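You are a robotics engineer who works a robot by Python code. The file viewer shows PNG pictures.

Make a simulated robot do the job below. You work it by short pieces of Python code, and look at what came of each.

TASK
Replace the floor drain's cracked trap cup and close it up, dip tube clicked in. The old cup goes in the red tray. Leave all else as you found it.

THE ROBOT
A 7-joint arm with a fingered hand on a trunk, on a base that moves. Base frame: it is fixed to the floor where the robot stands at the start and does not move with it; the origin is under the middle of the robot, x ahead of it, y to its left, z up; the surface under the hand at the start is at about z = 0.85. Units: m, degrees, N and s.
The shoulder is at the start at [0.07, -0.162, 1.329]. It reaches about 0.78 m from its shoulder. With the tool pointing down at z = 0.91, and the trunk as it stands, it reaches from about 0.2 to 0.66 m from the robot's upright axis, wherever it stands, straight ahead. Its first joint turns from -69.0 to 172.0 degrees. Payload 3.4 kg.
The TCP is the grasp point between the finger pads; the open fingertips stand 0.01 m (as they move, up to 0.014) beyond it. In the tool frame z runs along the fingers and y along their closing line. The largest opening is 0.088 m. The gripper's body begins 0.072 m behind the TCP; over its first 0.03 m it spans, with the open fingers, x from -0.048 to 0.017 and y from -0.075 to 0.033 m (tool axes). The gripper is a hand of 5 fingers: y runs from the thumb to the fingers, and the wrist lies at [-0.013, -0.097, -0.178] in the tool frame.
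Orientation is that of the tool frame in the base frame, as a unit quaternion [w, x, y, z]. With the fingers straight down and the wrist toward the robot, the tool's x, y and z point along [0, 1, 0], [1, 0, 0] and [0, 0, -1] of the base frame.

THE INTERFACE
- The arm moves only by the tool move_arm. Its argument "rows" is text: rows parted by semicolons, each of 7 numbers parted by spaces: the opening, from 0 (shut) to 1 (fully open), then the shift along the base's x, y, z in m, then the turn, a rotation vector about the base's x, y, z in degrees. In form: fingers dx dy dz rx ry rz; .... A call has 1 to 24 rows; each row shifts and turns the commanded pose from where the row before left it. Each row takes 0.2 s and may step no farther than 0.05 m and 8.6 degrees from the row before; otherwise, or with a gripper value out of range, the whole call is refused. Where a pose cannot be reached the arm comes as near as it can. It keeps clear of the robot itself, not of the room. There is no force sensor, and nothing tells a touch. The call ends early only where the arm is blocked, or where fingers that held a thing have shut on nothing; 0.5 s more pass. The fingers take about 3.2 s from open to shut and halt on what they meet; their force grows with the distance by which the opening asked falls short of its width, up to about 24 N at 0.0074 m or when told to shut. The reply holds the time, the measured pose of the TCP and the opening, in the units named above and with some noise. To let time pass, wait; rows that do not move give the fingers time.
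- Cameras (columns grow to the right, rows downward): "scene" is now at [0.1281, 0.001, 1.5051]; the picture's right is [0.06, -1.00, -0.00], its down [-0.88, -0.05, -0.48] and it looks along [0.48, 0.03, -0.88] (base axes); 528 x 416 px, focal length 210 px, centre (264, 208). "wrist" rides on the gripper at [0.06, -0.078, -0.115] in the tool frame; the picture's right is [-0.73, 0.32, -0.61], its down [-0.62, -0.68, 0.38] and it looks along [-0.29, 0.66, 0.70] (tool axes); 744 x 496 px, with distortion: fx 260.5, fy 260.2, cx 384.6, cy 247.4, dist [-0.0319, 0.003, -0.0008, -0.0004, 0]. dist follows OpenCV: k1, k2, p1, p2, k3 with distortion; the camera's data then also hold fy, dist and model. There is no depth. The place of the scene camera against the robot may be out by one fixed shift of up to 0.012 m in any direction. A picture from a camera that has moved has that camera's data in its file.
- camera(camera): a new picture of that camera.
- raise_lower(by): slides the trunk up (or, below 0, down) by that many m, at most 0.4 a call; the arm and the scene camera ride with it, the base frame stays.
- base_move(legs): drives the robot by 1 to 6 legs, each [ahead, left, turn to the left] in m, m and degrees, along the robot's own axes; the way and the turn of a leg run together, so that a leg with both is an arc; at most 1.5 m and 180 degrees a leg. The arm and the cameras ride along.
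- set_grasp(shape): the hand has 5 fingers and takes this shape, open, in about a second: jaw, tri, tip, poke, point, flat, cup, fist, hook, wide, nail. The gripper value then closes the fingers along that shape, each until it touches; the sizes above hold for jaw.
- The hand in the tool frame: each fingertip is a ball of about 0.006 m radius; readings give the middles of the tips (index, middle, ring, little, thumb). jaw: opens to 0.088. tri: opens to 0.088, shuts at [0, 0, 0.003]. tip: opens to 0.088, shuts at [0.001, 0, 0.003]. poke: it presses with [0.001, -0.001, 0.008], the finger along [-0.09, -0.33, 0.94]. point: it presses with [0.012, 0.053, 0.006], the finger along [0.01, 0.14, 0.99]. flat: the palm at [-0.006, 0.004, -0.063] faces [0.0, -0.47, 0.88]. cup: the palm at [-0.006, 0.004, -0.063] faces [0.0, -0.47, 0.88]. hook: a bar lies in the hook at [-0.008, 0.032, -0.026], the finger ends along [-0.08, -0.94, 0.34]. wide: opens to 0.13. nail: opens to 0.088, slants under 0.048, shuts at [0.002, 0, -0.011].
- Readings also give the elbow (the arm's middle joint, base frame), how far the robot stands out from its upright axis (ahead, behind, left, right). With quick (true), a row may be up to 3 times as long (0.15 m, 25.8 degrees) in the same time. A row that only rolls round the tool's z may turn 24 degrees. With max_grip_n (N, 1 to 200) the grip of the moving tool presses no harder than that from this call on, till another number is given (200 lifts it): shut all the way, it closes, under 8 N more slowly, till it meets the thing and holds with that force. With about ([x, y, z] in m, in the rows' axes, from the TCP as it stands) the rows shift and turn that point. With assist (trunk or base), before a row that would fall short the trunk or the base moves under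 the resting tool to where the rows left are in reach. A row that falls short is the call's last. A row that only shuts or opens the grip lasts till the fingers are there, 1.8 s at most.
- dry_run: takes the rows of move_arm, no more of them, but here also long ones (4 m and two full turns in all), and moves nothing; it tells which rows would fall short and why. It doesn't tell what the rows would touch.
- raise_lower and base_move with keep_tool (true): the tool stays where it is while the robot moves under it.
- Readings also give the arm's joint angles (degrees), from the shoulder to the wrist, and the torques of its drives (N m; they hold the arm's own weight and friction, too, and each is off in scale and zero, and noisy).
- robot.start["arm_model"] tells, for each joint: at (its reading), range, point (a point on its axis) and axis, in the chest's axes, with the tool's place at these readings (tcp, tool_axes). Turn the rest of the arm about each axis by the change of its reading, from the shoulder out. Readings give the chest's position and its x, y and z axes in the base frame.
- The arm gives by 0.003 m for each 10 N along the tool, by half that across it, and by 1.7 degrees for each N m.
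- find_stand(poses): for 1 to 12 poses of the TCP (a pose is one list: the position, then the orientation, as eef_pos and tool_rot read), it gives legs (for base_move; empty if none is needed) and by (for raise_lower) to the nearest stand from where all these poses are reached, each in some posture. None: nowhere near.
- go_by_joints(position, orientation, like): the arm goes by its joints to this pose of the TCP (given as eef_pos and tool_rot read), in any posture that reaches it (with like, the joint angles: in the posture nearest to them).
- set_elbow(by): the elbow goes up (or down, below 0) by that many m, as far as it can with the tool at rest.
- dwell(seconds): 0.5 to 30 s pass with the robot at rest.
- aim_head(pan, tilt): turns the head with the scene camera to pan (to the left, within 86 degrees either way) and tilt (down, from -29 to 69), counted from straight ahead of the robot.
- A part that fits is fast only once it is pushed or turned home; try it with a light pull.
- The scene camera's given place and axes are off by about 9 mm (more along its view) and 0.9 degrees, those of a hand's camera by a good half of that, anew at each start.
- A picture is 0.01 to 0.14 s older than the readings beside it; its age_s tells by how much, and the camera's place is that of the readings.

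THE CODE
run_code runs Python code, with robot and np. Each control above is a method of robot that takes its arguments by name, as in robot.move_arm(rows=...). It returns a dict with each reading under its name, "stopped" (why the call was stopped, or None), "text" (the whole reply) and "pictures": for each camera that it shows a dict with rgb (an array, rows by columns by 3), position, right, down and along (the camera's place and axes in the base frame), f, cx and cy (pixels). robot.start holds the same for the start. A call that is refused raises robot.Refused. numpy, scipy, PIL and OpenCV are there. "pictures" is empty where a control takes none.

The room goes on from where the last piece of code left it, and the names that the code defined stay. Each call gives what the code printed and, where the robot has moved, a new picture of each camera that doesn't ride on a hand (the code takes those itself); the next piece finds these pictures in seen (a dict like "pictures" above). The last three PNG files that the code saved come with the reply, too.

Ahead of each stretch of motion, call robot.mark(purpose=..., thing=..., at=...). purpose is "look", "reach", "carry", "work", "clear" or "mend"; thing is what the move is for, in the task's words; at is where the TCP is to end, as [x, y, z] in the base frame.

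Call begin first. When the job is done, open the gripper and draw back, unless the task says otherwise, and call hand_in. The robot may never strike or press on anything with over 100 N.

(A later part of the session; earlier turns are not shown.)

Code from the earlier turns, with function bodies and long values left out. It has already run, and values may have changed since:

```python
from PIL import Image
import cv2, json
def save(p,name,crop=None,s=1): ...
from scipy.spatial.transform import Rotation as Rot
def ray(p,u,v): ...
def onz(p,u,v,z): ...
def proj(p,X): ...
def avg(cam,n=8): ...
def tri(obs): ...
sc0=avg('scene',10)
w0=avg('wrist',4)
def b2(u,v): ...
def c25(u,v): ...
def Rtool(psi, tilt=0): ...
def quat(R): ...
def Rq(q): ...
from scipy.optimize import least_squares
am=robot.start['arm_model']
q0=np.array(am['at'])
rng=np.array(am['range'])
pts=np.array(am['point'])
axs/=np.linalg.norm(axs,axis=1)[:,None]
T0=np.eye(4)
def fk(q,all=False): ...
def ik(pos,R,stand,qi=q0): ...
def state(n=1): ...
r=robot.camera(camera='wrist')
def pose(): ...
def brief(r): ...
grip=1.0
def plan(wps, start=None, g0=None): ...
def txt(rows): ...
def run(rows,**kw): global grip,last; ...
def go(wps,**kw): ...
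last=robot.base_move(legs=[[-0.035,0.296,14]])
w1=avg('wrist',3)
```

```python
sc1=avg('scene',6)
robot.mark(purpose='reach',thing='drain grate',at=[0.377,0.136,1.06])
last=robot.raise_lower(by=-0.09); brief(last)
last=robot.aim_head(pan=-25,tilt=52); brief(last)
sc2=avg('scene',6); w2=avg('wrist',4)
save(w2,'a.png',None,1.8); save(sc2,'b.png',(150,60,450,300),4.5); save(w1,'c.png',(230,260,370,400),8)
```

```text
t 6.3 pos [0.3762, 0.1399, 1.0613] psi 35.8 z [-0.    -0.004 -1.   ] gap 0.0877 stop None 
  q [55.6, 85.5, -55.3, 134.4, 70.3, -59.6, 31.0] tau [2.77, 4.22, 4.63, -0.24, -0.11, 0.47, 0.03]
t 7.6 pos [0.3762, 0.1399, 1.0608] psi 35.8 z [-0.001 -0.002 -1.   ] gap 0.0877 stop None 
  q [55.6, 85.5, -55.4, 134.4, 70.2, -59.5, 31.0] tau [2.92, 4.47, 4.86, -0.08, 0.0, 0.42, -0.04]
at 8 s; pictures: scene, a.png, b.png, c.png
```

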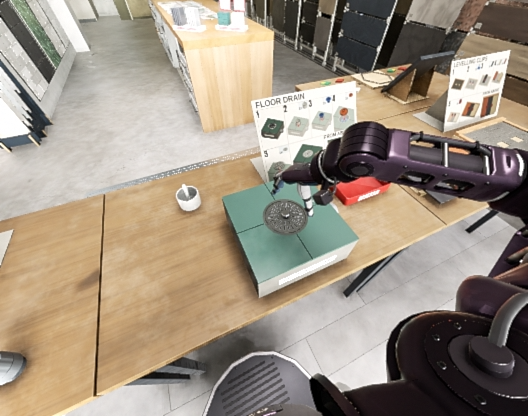

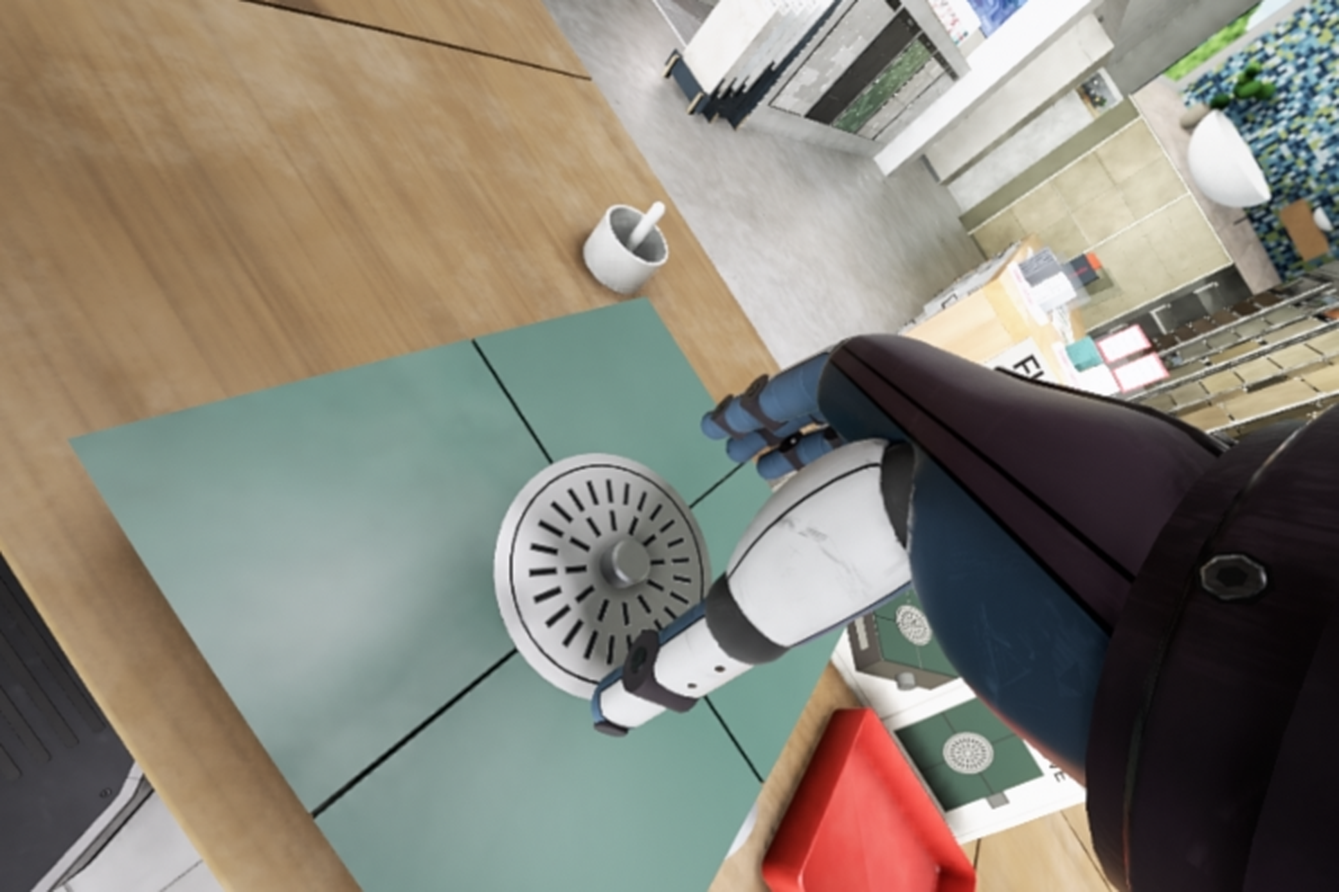

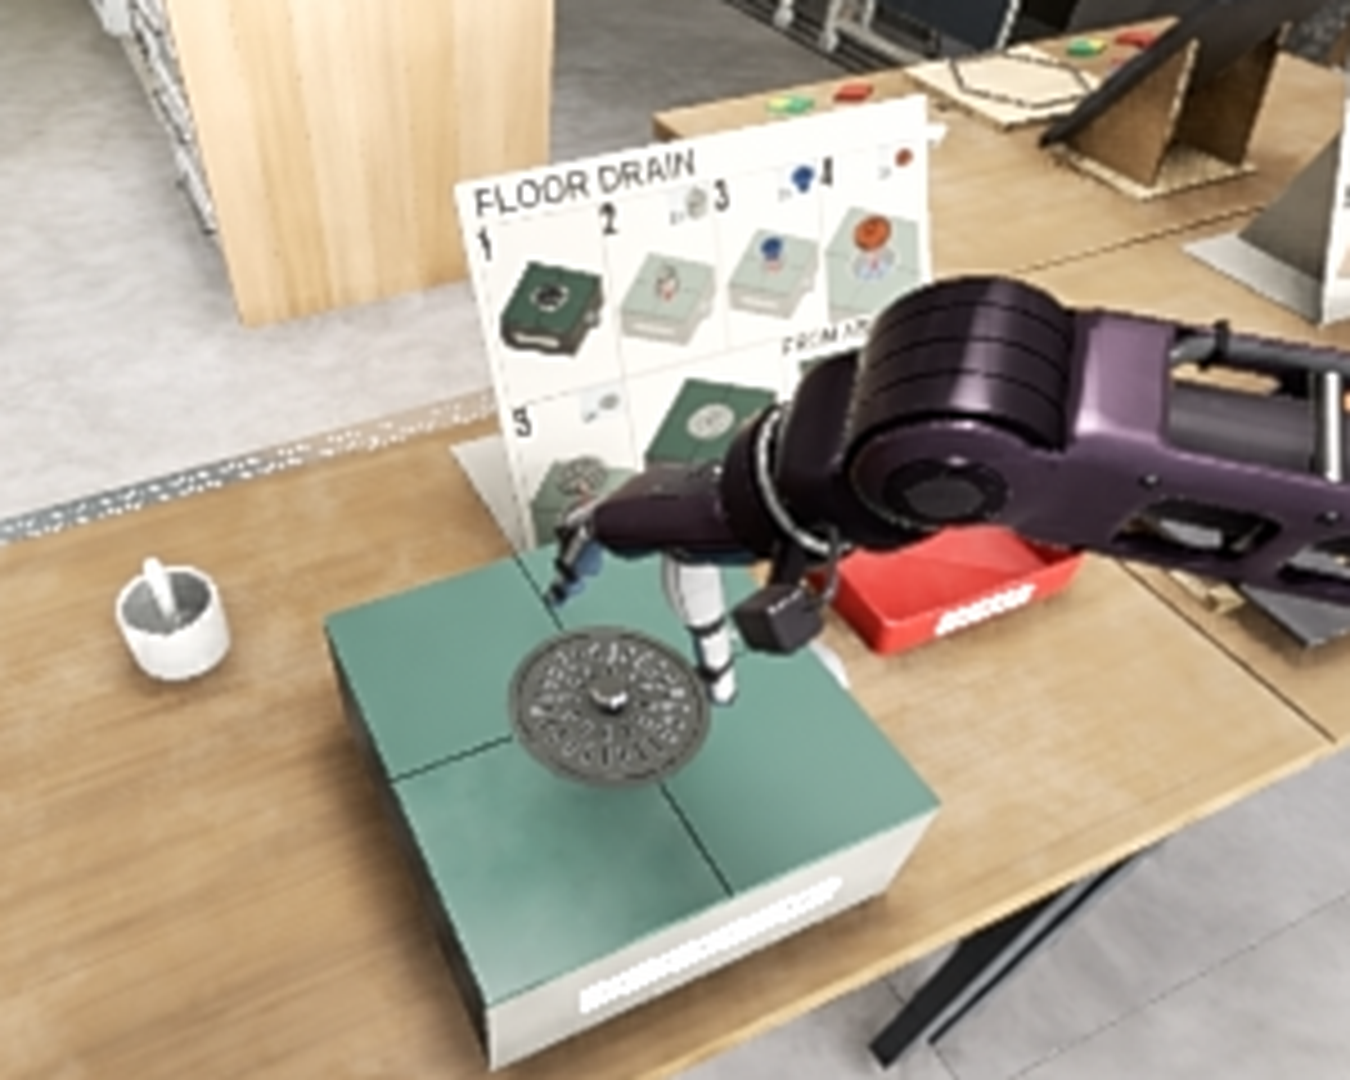

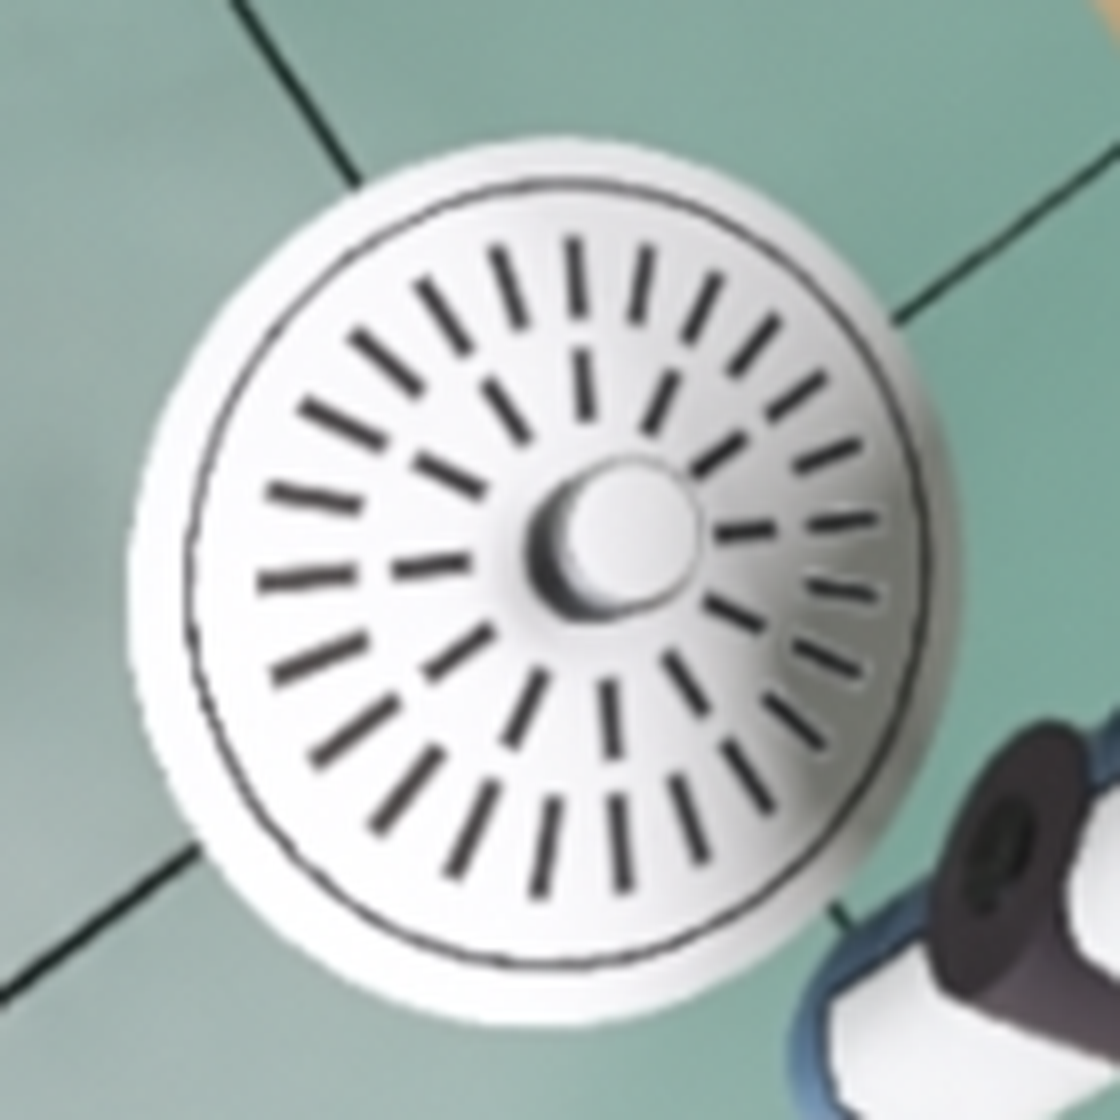

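```python
from PIL import ImageDraw
def un(u,v,s,o=(0,0)): return (o[0]+u/s-.5,o[1]+v/s-.5)
pics=dict(sc0=sc0,sc1=sc1,sc2=sc2,w0=w0,w1=w1,w2=w2)
A=lambda u,v:un(u,v,8,(155,165)); W=lambda u,v:un(u,v,1.8); B=lambda u,v:un(u,v,4.5,(150,60))
obs={
'FL':dict(sc0=A(76,886),w1=W(133,514),w2=W(68,439),sc2=B(488,1008)),
'BL':dict(sc0=A(120,163),w1=W(588,358),w2=W(646,297),sc2=B(325,617)),
'FR':dict(sc0=A(960,738),sc2=B(941,802)),
'gL':dict(sc0=A(101,478),w1=W(431.5,411),w2=W(473,339),sc2=B(389,781)),
'gF':dict(sc0=A(527,810),w1=W(302,775),w2=W(313,815),sc2=B(734,896)),
'knob':dict(sc0=A(495,403),w1=un(632,532,8,(230,260)),w2=W(631,560),sc2=B(607,689)),
'stem':dict(sc0=un(247,165,16,(130,155)),w1=W(611,266),w2=W(659,207),sc2=B(151,564)),
}
def sheet(items,name,h=12,s=10,cols=6):
    n=len(items); rows=(n+cols-1)//cols; S=2*h*s
    im=Image.new('RGB',(cols*S,rows*S))
    for i,(lab,p,u,v) in enumerate(items):
        u0,v0=int(round(u))-h,int(round(v))-h
        c=Image.fromarray(np.asarray(p['rgb']).astype(np.uint8)).crop((u0,v0,u0+2*h,v0+2*h)).resize((S,S),Image.BICUBIC)
        d=ImageDraw.Draw(c); x,y=(u-u0+.5)*s,(v-v0+.5)*s
        d.line([x-8,y,x+8,y],fill='red');d.line([x,y-8,x,y+8],fill='red'); d.text((2,2),lab,fill='blue')
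        im.paste(c,((i%cols)*S,(i//cols)*S))
    im.save(name)
sheet([(k+' '+c,pics[c],*uv) for k,o in obs.items() for c,uv in o.items()],'a.png')
for k,o in obs.items():
    print(k,tri([(pics[c],*uv) for c,uv in o.items()]))
    if 'w1' in o: print('   wrist only',tri([(pics[c],*o[c]) for c in ['w1','w2']]))
def overlay(p,name,Xs,crop=None,s=2,col='red',rad=1.5):
    im=Image.fromarray(np.asarray(p['rgb']).astype(np.uint8)); o=(0,0)
    if crop: im=im.crop(crop); o=crop[:2]
    im=im.resize((int(im.width*s),int(im.height*s)),Image.BICUBIC); d=ImageDraw.Draw(im)
    for u,v in proj(p,np.array(Xs)):
        x,y=(u-o[0]+.5)*s,(v-o[1]+.5)*s; d.ellipse([x-rad,y-rad,x+rad,y+rad],fill=col)
    im.save(name)
p,R=pose(); tips=p+np.array(last['fingertips'])@R.T
overlay(w2,'b.png',tips,(300,190,480,430),5,rad=3); overlay(sc2,'c.png',tips,(250,160,340,240),10,rad=3)
```

```text
FL (array([0.2319, 0.2612, 0.9271]), [np.float64(0.01488965788009437), np.float64(0.009789061606998078), np.float64(0.003558873913156824), np.float64(0.002117386795876289)])
   wrist only (array([0.2431, 0.2356, 0.9767]), [np.float64(0.00011259645527396225), np.float64(0.00011259645527388977)])
BL (array([0.514 , 0.3187, 0.9464]), [np.float64(0.015656787964919188), np.float64(0.01210580665479054), np.float64(0.011451779138319396), np.float64(0.007919998194133455)])
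   wrist only (array([0.508 , 0.301 , 0.9643]), [np.float64(0.000997498146214795), np.float64(0.0009974981462147336)])
FR (array([ 0.2865, -0.0161,  0.9546]), [np.float64(0.0032106867133657986), np.float64(0.003210686713365696)])
gL (array([0.3834, 0.2955, 0.9279]), [np.float64(0.01661167947780392), np.float64(0.01027145352998659), np.float64(0.009477172516107864), np.float64(0.0024855484567494084)])
   wrist only (array([0.3744, 0.2686, 0.9687]), [np.float64(0.000499431203492453), np.float64(0.0004994312034925788)])
gF (array([0.265 , 0.1117, 0.9449]), [np.float64(0.01694006294156283), np.float64(0.01111608248468856), np.float64(0.011058599296501924), np.float64(0.005736836911651974)])
   wrist only (array([0.2718, 0.1021, 0.9387]), [np.float64(0.00022216253569410727), np.float64(0.0002221625356940041)])
knob (array([0.402 , 0.1457, 0.9691]), [np.float64(0.012850562837646688), np.float64(0.01270019324743079), np.float64(0.010886357851918393), np.float64(0.011505728037307417)])
   wrist only (array([0.4093, 0.1369, 0.9721]), [np.float64(0.0011981121355925755), np.float64(0.001198112135592598)])
stem (array([0.6155, 0.4477, 0.9187]), [np.float64(0.0162571029608945), np.float64(0.011799463182495824), np.float64(0.011398900342319983), np.float64(0.006534807807812014)])
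   wrist only (array([0.6009, 0.4205, 0.9404]), [np.float64(0.0008663131538856127), np.float64(0.0008663131538856638)])
at 8 s; pictures: a.png, b.png, c.png
```

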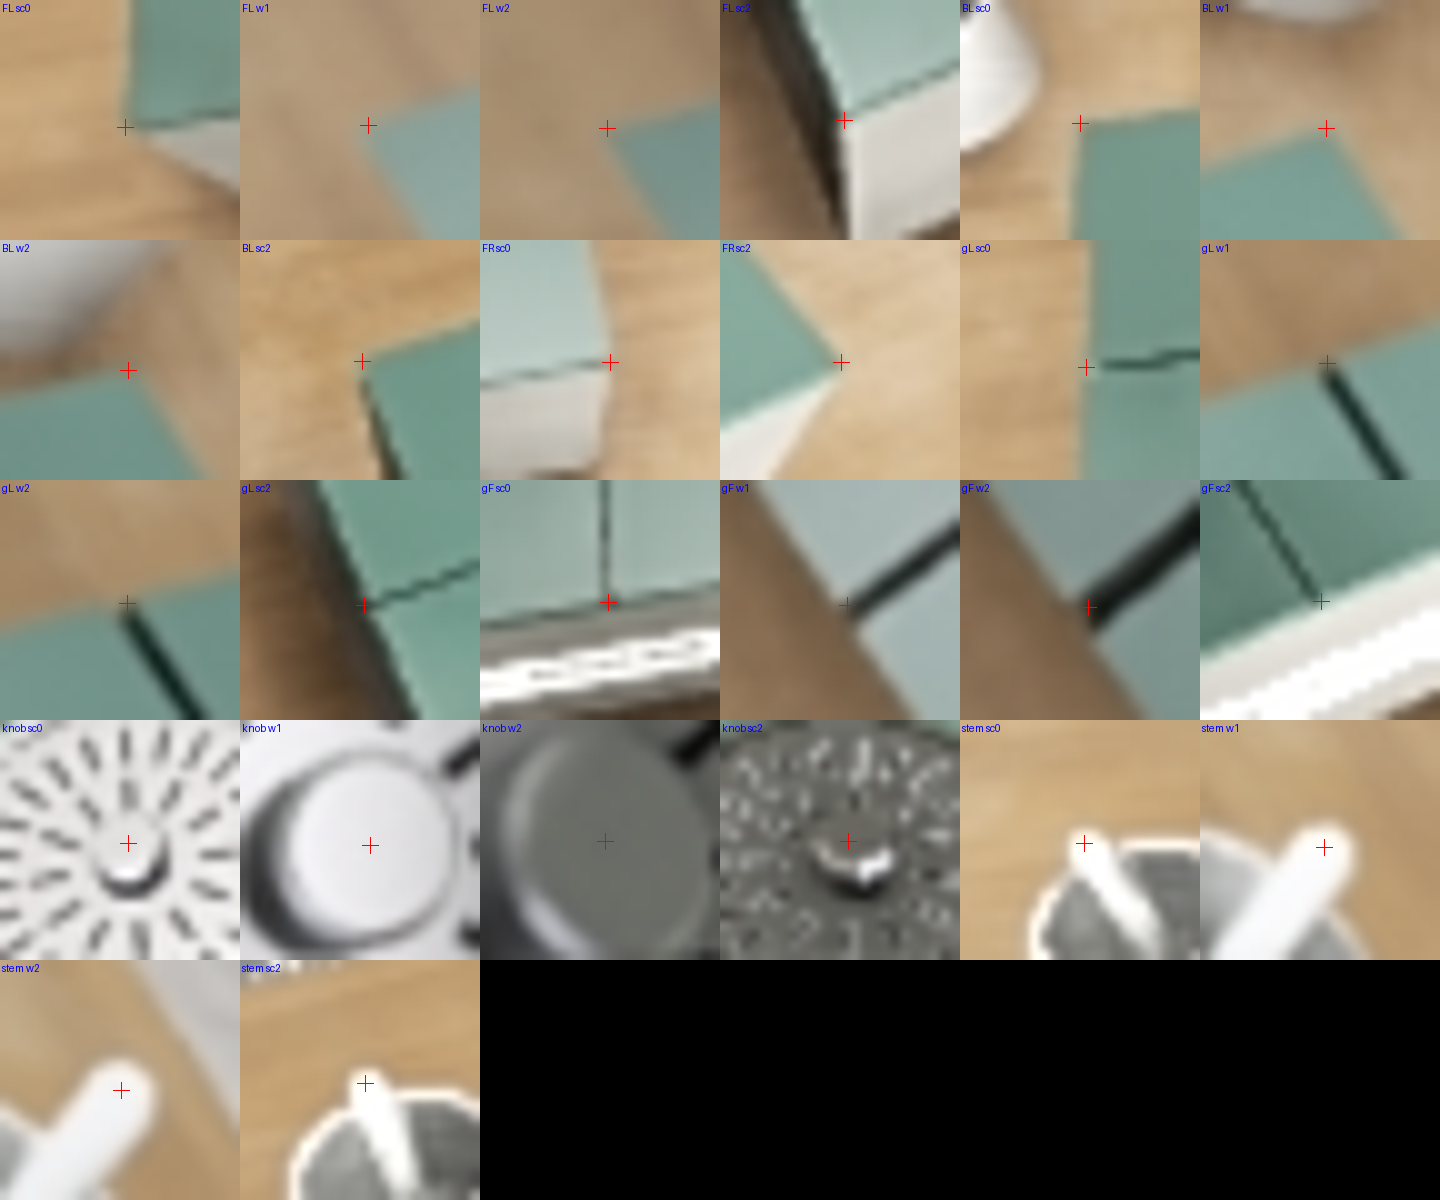

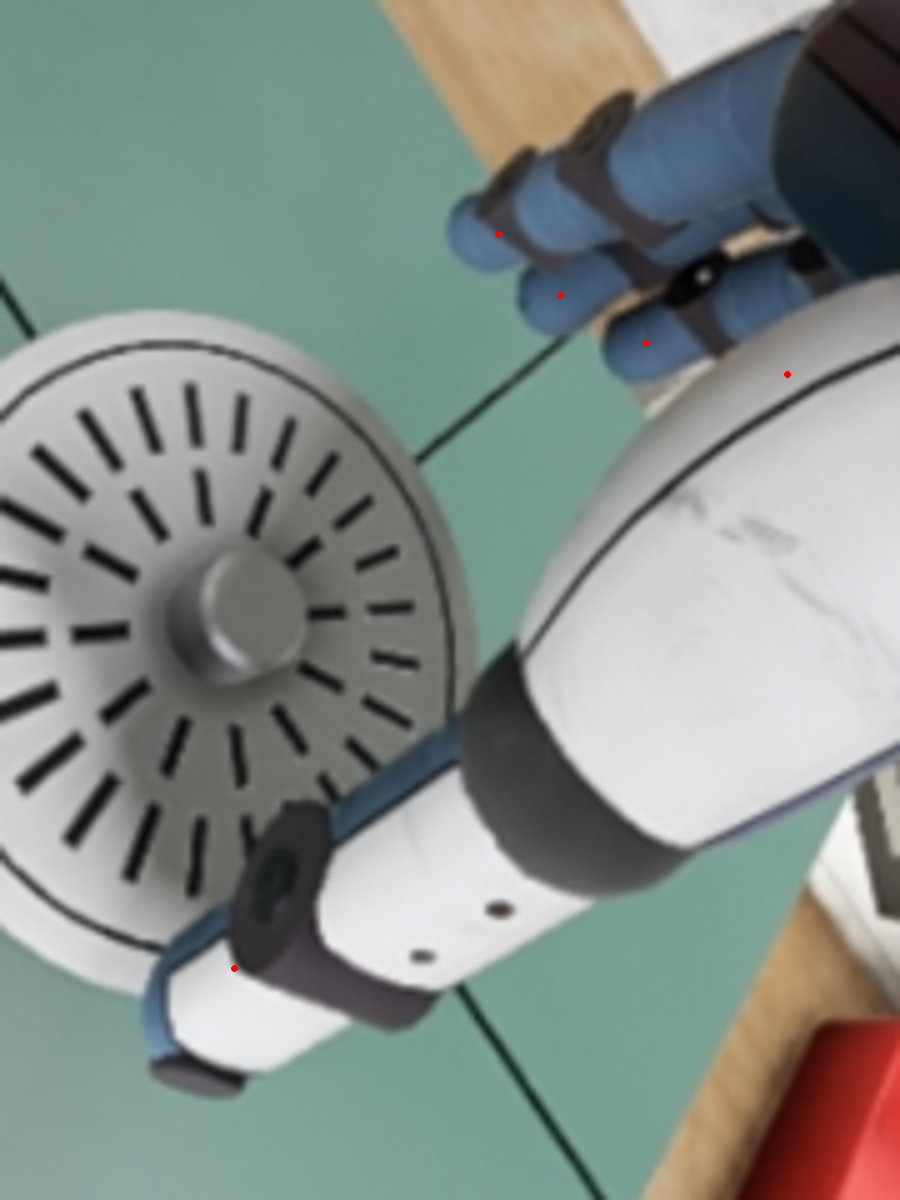

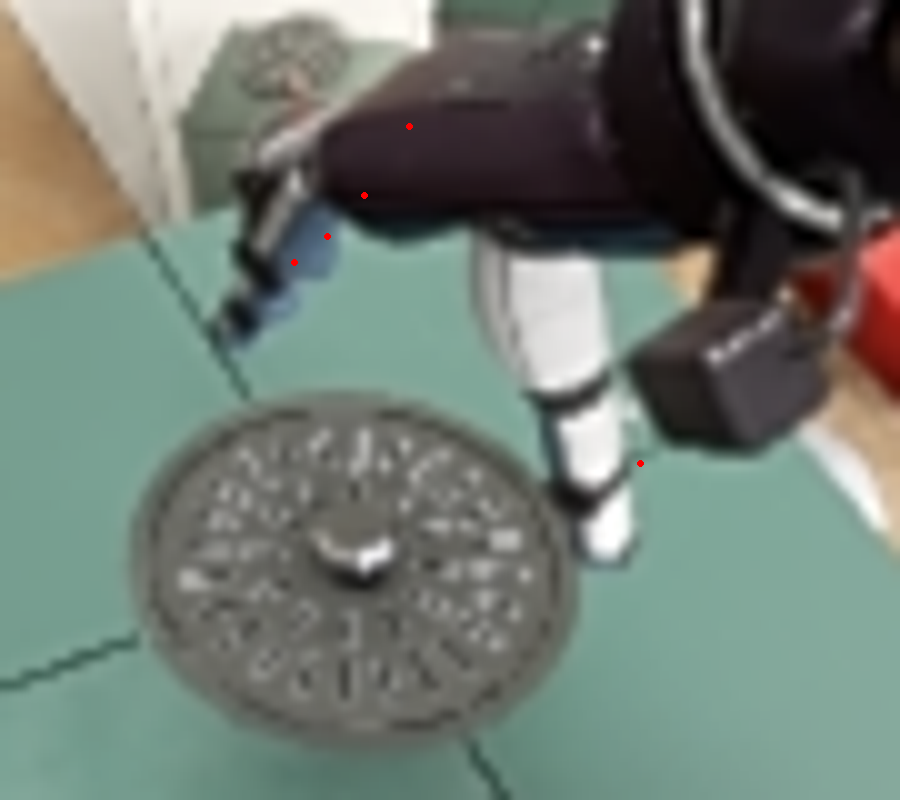

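```python
def adj(p,d):
    q=dict(p); M=np.array([p['right'],p['down'],p['along']]).T
    U,_,Vt=np.linalg.svd(M); M=U@Vt
    q['position']=np.array(p['position'])+M@d[:3]; M=M@Rot.from_rotvec(d[3:6]).as_matrix()
    q['right'],q['down'],q['along']=M.T; return q
def slots(p,c,rad):
    g=cv2.cvtColor(p['rgb'].astype(np.uint8),cv2.COLOR_RGB2GRAY).astype(np.float32)
    bg=cv2.morphologyEx(g,cv2.MORPH_CLOSE,np.ones((7,7),np.uint8)); d=1-g/bg
    n,lab,st,ce=cv2.connectedComponentsWithStats((d>0.35).astype(np.uint8)); out=[]
    for i in range(1,n):
        if 10<st[i,4]<90 and np.hypot(*(ce[i]-c))<rad:
            m=cv2.dilate((lab==i).astype(np.uint8),np.ones((3,3),np.uint8))>0; yy,xx=np.nonzero(m); ww=d[m]
            out.append([(xx*ww).sum()/ww.sum(),(yy*ww).sum()/ww.sum()])
    return np.array(out)
SL={}
for n,c in [('w1',(302,330)),('w2',(342,312))]:
    s=slots(pics[n],c,62); X=np.array([onz(pics[n],*uv,0.955) for uv in s]); C=onz(pics[n],*c,0.955)
    for it in range(3):
        rr=np.linalg.norm(X-C,axis=1); m=(rr>0.033)&(rr<0.047)
        sol=least_squares(lambda a:np.linalg.norm(X[m,:2]-a[:2],axis=1)-a[2],[*C[:2],0.04],loss='soft_l1',f_scale=0.0003).x; C=np.r_[sol[:2],0.955]
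    rr=np.linalg.norm(X-C,axis=1); an=np.degrees(np.arctan2(*(X-C)[:,1::-1].T))
    m=abs(rr-sol[2])<0.0008
    print(n,sol,m.sum(),np.sort(an[m]%15).round(1)); SL[n]=(s[m],an[m])
```

```text
w1 [0.4106 0.1354 0.0412] 24 [12.6 12.6 12.7 12.7 12.7 12.7 12.8 12.8 12.9 12.9 12.9 12.9 13.  13.
 13.  13.1 13.3 13.3 13.3 13.4 13.4 13.5 13.6 13.6]
w2 [0.4119 0.1374 0.0415] 20 [12.5 12.6 12.6 12.7 12.7 12.7 12.7 12.7 12.8 12.8 12.8 13.  13.  13.1
 13.1 13.3 13.6 13.7 13.8 13.9]
at 8 s; pictures: none, as the robot has not moved
```

```python
tips2=tips.copy()
tipobs_w=[un(487,233,5,(300,190)),un(553,299,5,(300,190)),un(637,349,5,(300,190))]
tipobs_s=[un(237,325,10,(250,160)),un(600,535,10,(250,160))]
names=['sc0','sc2','w1','w2']
def unpack(x):
    cams={n:adj(adj(pics[n],x[:6] if n[0]=='s' else x[6:12]),x[24+6*i:30+6*i]) for i,n in enumerate(names)}
    cx,cy,z,yaw,h,kh,rs,a0,dz=x[12:21]; e1=np.array([np.cos(yaw),np.sin(yaw),0]); e2=np.array([-np.sin(yaw),np.cos(yaw),0]); C=np.array([cx,cy,z])
    X=dict(FL=C-h*e1+h*e2,BL=C+h*e1+h*e2,FR=C-h*e1-h*e2,gL=C+h*e2,gF=C-h*e1,knob=C+[0,0,kh],stem=x[21:24],BR=C+h*e1-h*e2)
    return cams,X,C
obs['BR']=dict(sc0=A(823,70))
def res(x):
    cams,X,C=unpack(x); r=[]
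    for k,o in obs.items():
        for c,uv in o.items(): r+=list((proj(cams[c],X[k])[0]-uv)/0.5)
    for n,(s,an) in SL.items():
        a=np.radians(np.round((an-13)/15)*15)+x[19]
        r+=list(((proj(cams[n],C+np.c_[x[18]*np.cos(a),x[18]*np.sin(a),0*a+x[20]])-s)/0.3).ravel())
    r+=list(((proj(cams['w2'],tips2[:3])-tipobs_w)/1.5).ravel())
    r+=list(((proj(cams['sc2'],tips2[[0,4]])-tipobs_s)/1.0).ravel())
    r+=list(x[:3]/0.010)+list(x[3:6]/0.012)+list(x[6:9]/0.003)+list(x[9:12]/0.006)+[x[20]/0.001]
    for i,n in enumerate(names):
        r+=list(x[24+6*i:27+6*i]/(0.004 if n=='sc0' else 0.0007))+list(x[27+6*i:30+6*i]/(0.006 if n=='sc0' else 0.002))
    return np.array(r)
x0=np.zeros(48); x0[12:24]=[0.411,0.137,0.955,0.22,0.14,0.014,0.041,0.227,0,0.6,0.43,0.93]
S=least_squares(res,x0,x_scale=0.01); x=S.x; sd=np.sqrt(np.diag(np.linalg.inv(S.jac.T@S.jac)))
print(S.cost,len(S.fun)); print(x[:24]); print(sd[:24]); print(x[24:].reshape(4,6))
dS,dW=x[:6].copy(),x[6:12].copy(); cams,X,C=unpack(x)
# table height from block's bottom corners
for c,uv,k in [('sc2',B(493,1072),'FL'),('sc2',B(884,897),'FR'),('sc0',A(193,955),'FL'),('sc0',A(947,822),'FR')]:
    s=least_squares(lambda z:proj(cams[c],[X[k][0],X[k][1],z[0]])[0]-uv,[0.85]); print(c,k,s.x,s.fun)
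def circ(c,r,z,n=48): a=np.linspace(0,2*np.pi,n,endpoint=False); return np.c_[c[0]+r*np.cos(a),c[1]+r*np.sin(a),0*a+z]
overlay(cams['w2'],'a.png',np.r_[circ(C,0.011,C[2]),circ(C,0.011,X['knob'][2]),circ(C,0.055,C[2]),circ(C,0.0625,C[2])],(265,240,405,400),7)
```

```text
25.07845135046018 189
[ 0.0103 -0.0105  0.0146  0.0137  0.0074  0.0006 -0.0008 -0.0002 -0.0003
  0.0045  0.0082 -0.0001  0.4102  0.1373  0.9617  0.2252  0.1397  0.0128
  0.0406  0.2269  0.0002  0.6063  0.424   0.9411]
[0.0032 0.0035 0.0041 0.0062 0.0058 0.0053 0.001  0.0011 0.0023 0.0038
 0.0031 0.0042 0.0023 0.0007 0.0028 0.0052 0.0014 0.0008 0.0004 0.0053
 0.0005 0.0054 0.004  0.0042]
[[ 0.0005 -0.0001 -0.0016  0.0012 -0.0005 -0.0038]
 [ 0.     -0.      0.0001  0.0002  0.0003  0.0004]
 [-0.0002 -0.0005 -0.0003  0.0013 -0.0006  0.0003]
 [ 0.0002  0.0005  0.0003 -0.0008  0.0015 -0.0003]]
sc2 FL [0.8484] [-0.3705  0.0207]
sc2 FR [0.8448] [-0.9934 -0.6876]
sc0 FL [0.8537] [ 0.4193 -0.797 ]
sc0 FR [0.8499] [-0.2164 -0.036 ]
at 8 s; pictures: a.png
```

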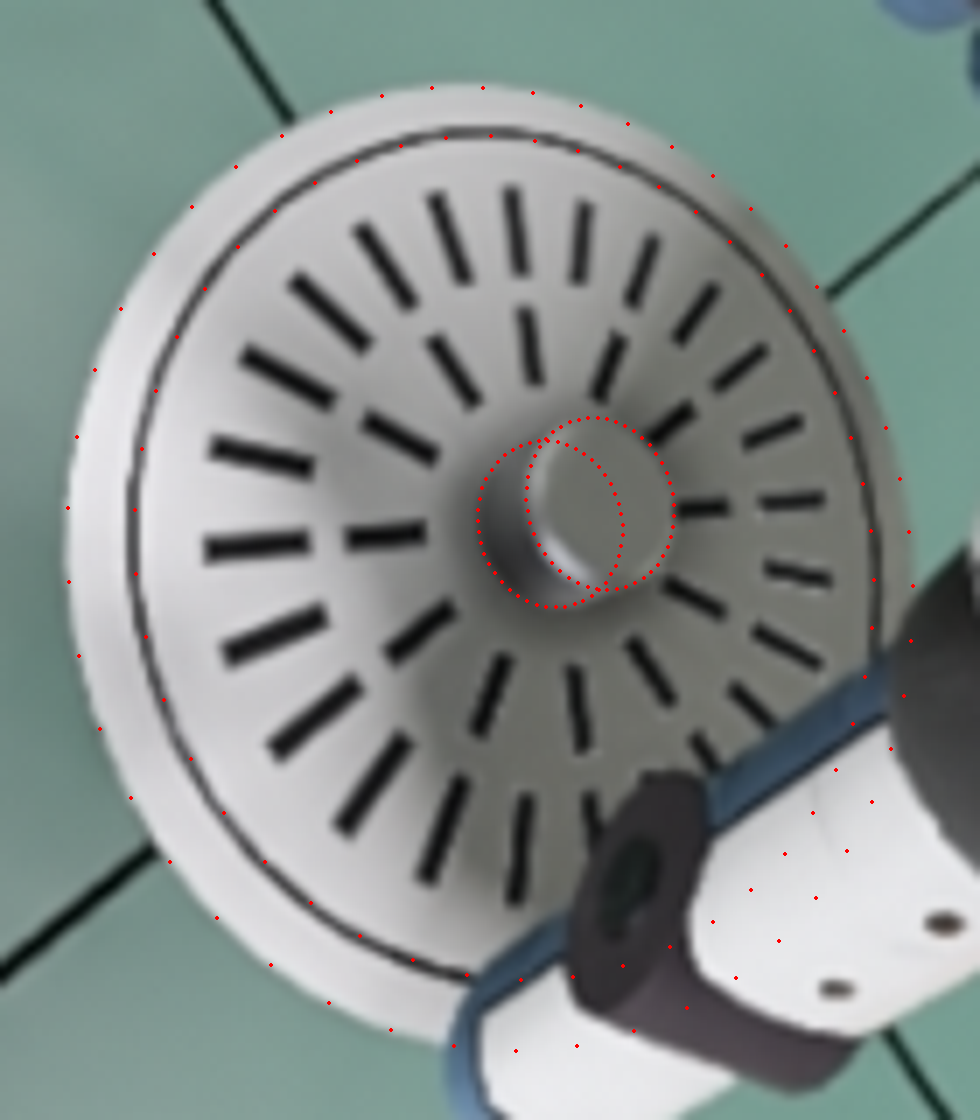

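```python
D=C.copy(); RD=Rtool(36)
def wcam(n=3): return adj(avg('wrist',n),dW)
def scam(n=4): return adj(avg('scene',n),dS)
def tipsw():
    p,R=pose(); return p+np.array(last['fingertips'])@R.T
robot.mark(purpose='reach',thing='drain grate',at=[0.409,0.139,0.974])
last=robot.set_grasp(shape='tri'); print(last['fingertips'])
go([([D[0]-0.001,D[1]+0.0015,1.0],RD,0.5,0.012),([D[0]-0.001,D[1]+0.0015,1.0],RD,0.5,0.012)])
print(last['fingertips'])
w3raw=avg('wrist',3); w3=adj(w3raw,dW); tips3=tipsw()
overlay(w3,'a.png',np.r_[circ(C,0.011,C[2]),circ(C,0.011,X['knob'][2]),circ(C,0.0555,C[2]),tipsw()],(200,160,500,440),4)
```

```text
[[0.0072, 0.0486, 0.0024], [-0.0068, 0.0498, 0.0037], [-0.0217, -0.0063, -0.0445], [-0.0309, -0.0082, -0.0476], [0.0003, -0.0499, 0.0003]]
t 10.5 pos [0.4073, 0.1392, 0.9997] psi 35.8 z [-0.001 -0.002 -1.   ] gap 0.0417 stop None 
  q [49.0, 80.1, -59.8, 125.6, 61.6, -52.0, 28.8] tau [3.86, 5.32, 5.23, 0.7, 0.07, 0.38, 0.02]
[[0.0073, 0.0272, 0.0029], [-0.0069, 0.0263, 0.0038], [-0.0207, -0.0052, -0.0474], [-0.0306, -0.0071, -0.0523], [0.0008, -0.0256, 0.0017]]
at 10 s; pictures: scene, a.png
```

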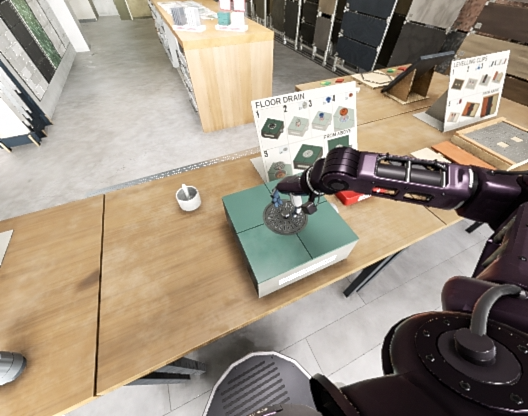

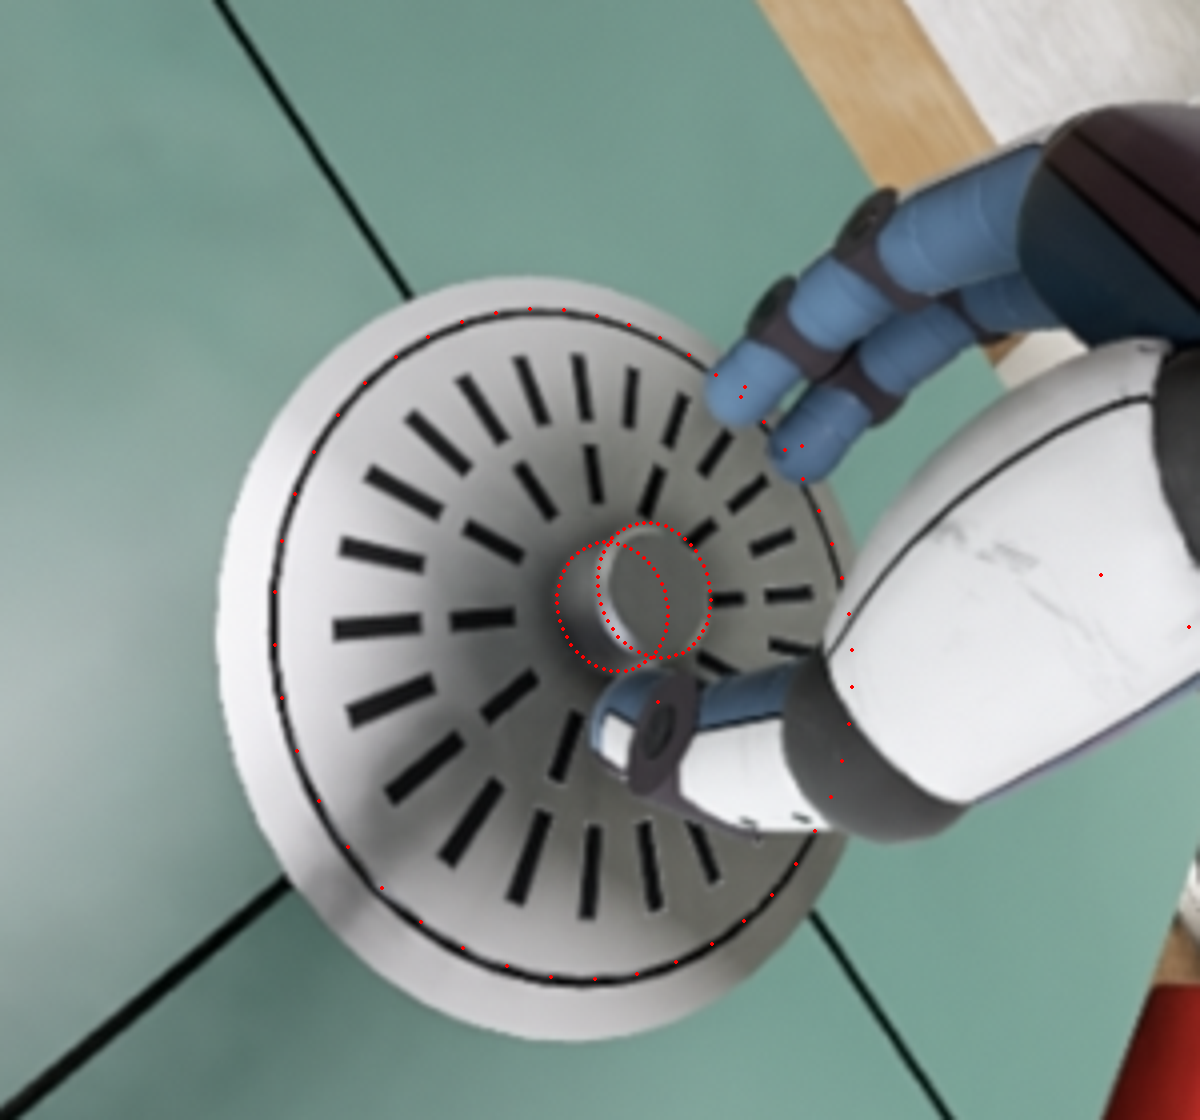

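```python
def slots2(p,pred):
    g=cv2.cvtColor(p['rgb'].astype(np.uint8),cv2.COLOR_RGB2GRAY).astype(np.float32)
    bg=cv2.morphologyEx(g,cv2.MORPH_CLOSE,np.ones((9,9),np.uint8)); d=1-g/bg
    n,lab,st,ce=cv2.connectedComponentsWithStats((d>0.4).astype(np.uint8)); out=[];idx=[]
    for j,uv in enumerate(pred):
        i=1+np.argmin(np.linalg.norm(ce[1:]-uv,axis=1))
        if np.linalg.norm(ce[i]-uv)<2.0 and st[i,4]>20:
            m=cv2.dilate((lab==i).astype(np.uint8),np.ones((3,3),np.uint8))>0; yy,xx=np.nonzero(m); ww=d[m]
            out.append([(xx*ww).sum()/ww.sum(),(yy*ww).sum()/ww.sum()]); idx.append(j)
    return np.array(out),np.array(idx)
an=13+15*np.arange(24); a=np.radians(an)
s,idx=slots2(w3,proj(w3,C+np.c_[.0406*np.cos(a),.0406*np.sin(a),0*a])); SL['w3']=(s,an[idx]); print(len(idx))
pics['w3']=w3raw; names.append('w3')
S=least_squares(res,np.r_[x,np.zeros(6)],x_scale=0.01,loss='soft_l1'); x=S.x; sd=np.sqrt(np.diag(np.linalg.inv(S.jac.T@S.jac)))
print(S.cost,len(S.fun)); print(x[:24]); print(sd[:24]); print(x[24:].reshape(-1,6))
dS,dW=x[:6].copy(),x[6:12].copy(); cams,X,C=unpack(x); D=C.copy()
print([robot.camera(camera='wrist')['pictures']['wrist']['position'] for i in range(4)])
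```

```text
20
31.070105108182826 235
[ 0.01   -0.01    0.0154  0.0148  0.0082  0.001  -0.0009 -0.0005  0.0001
  0.0043  0.0096  0.0002  0.4098  0.1373  0.9624  0.224   0.1392  0.0128
  0.0405  0.2254  0.0002  0.6062  0.4232  0.9414]
[0.0039 0.0044 0.0043 0.0079 0.0069 0.006  0.001  0.0011 0.0025 0.0042
 0.0035 0.0044 0.0022 0.0007 0.0023 0.0059 0.001  0.001  0.0003 0.006
 0.0005 0.0054 0.004  0.0042]
[[-0.     -0.0002 -0.0011  0.0008 -0.0008 -0.0032]
 [ 0.     -0.      0.0001  0.0002  0.0003  0.0003]
 [-0.0005 -0.0003 -0.0004  0.0006 -0.001   0.0004]
 [ 0.0001  0.0006  0.0001 -0.0013  0.0011 -0.    ]
 [ 0.0002 -0.0002  0.0003  0.001   0.0005 -0.0004]]
[array([0.3079, 0.1411, 1.1142]), array([0.3079, 0.1411, 1.1142]), array([0.3079, 0.1411, 1.1142]), array([0.3079, 0.1411, 1.1142])]
at 10 s; pictures: none, as the robot has not moved
```

```python
robot.mark(purpose='reach',thing='drain grate',at=[0.4098,0.1373,0.973])
go([([0.4098,0.1373,0.982],RD,0.42,0.01),([0.4098,0.1373,0.973],RD,0.38,0.005)])
print(last['fingertips'])
run([[0,0,0,0,0,0,0]],max_grip_n=16); print(last['fingertips'])
w=wcam(); overlay(w,'a.png',np.r_[circ(C,0.011,C[2]),circ(C,0.011,X['knob'][2]),circ(C,0.0555,C[2]),tipsw()],(200,160,500,440),4)
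G_grate=pose()
```

```text
t 11.8 pos [0.412, 0.1375, 0.974] psi 35.8 z [-0.001 -0.002 -1.   ] gap 0.0343 stop None 
  q [45.9, 78.9, -61.4, 123.1, 58.0, -48.4, 29.0] tau [3.63, 6.24, 5.18, 1.13, 0.02, 0.39, -0.01]
[[0.0075, 0.0231, 0.0028], [-0.007, 0.0229, 0.003], [-0.0207, -0.0052, -0.0474], [-0.0295, -0.0074, -0.0521], [0.0, -0.0232, 0.0016]]
t 14.2 pos [0.4123, 0.1373, 0.9737] psi 36.0 z [-0.    -0.004 -1.   ] gap 0.0168 stop None 
  q [45.9, 78.9, -61.4, 122.9, 58.1, -48.2, 28.7] tau [3.47, 6.91, 5.09, 0.25, 0.0, 0.2, -0.11]
[[0.0061, 0.0124, 0.0031], [-0.0082, 0.0128, 0.0034], [-0.0213, -0.0049, -0.0537], [-0.0306, -0.0065, -0.058], [0.0005, -0.0148, 0.0024]]
at 14 s; pictures: scene, a.png
```

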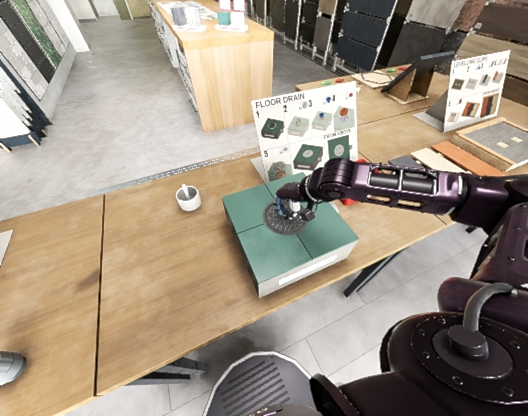

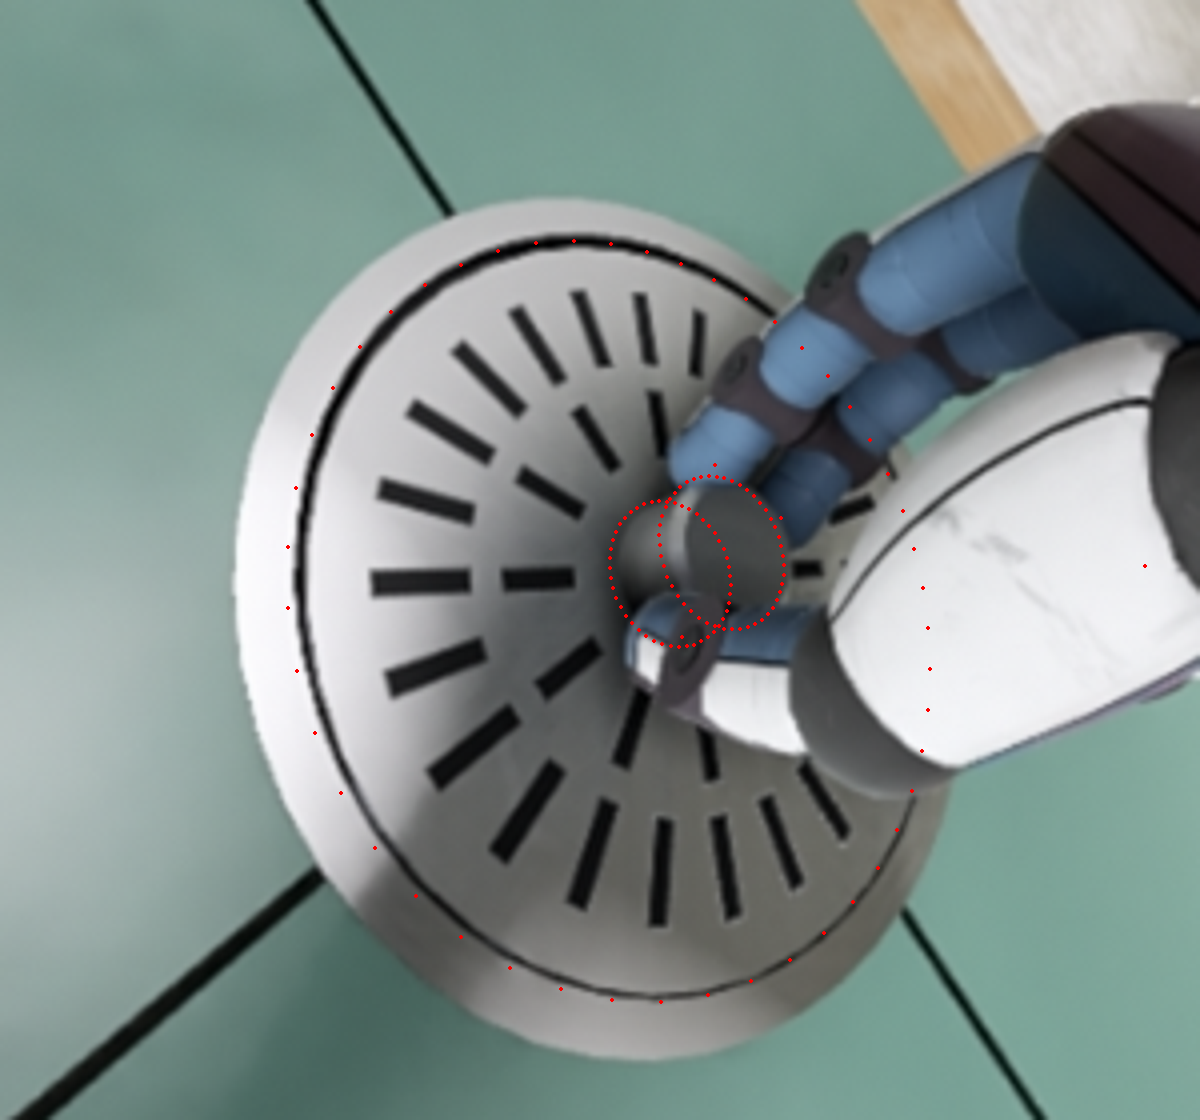

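```python
cmd=[np.array([0.4118,0.1371,0.9735]),Rtool(36)]
def run(rows,show=True,**kw):
    global last,grip
    for i in range(0,len(rows),24):
        ch=rows[i:i+24]
        last=robot.move_arm(rows=txt(ch),**kw); grip=ch[-1][0]
        for r in ch:
            cmd[0]=cmd[0]+np.round(r[1:4],5); cmd[1]=Rot.from_rotvec(r[4:7],degrees=True).as_matrix()@cmd[1]
        if last['stopped']:
            print(last['text']); cmd[0],cmd[1]=pose(); break
    if show: brief(last); print('  cmd',cmd[0],'tips',[last['fingertips'][i] for i in (0,1,4)])
    return last
def go(wps,**kw): return run(plan(wps,start=(cmd[0].copy(),cmd[1].copy())),**kw)
robot.mark(purpose='carry',thing='drain grate',at=[0.30,0.52,0.866])
go([([0.4115,0.1371,0.983],RD,0,0.004),([0.4115,0.1371,1.01],RD,0,0.01)])
w=wcam(); save(w,'a.png',(180,140,520,460),3.5); s=scam(); save(s,'b.png',(230,160,340,260),9)
```

```text
t 15.7 pos [0.4113, 0.1364, 1.0104] psi 36.4 z [-0.001 -0.002 -1.   ] gap 0.0156 stop None 
  q [49.8, 80.5, -58.4, 125.0, 64.7, -52.9, 26.3] tau [4.3, 6.01, 6.27, 0.85, 0.07, 0.47, 0.01]
  cmd [0.4115 0.1371 1.01  ] tips [[0.0072, 0.0115, 0.0028], [-0.0082, 0.0128, 0.0034], [0.0004, -0.0137, 0.0032]]
at 16 s; pictures: scene, a.png, b.png
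```

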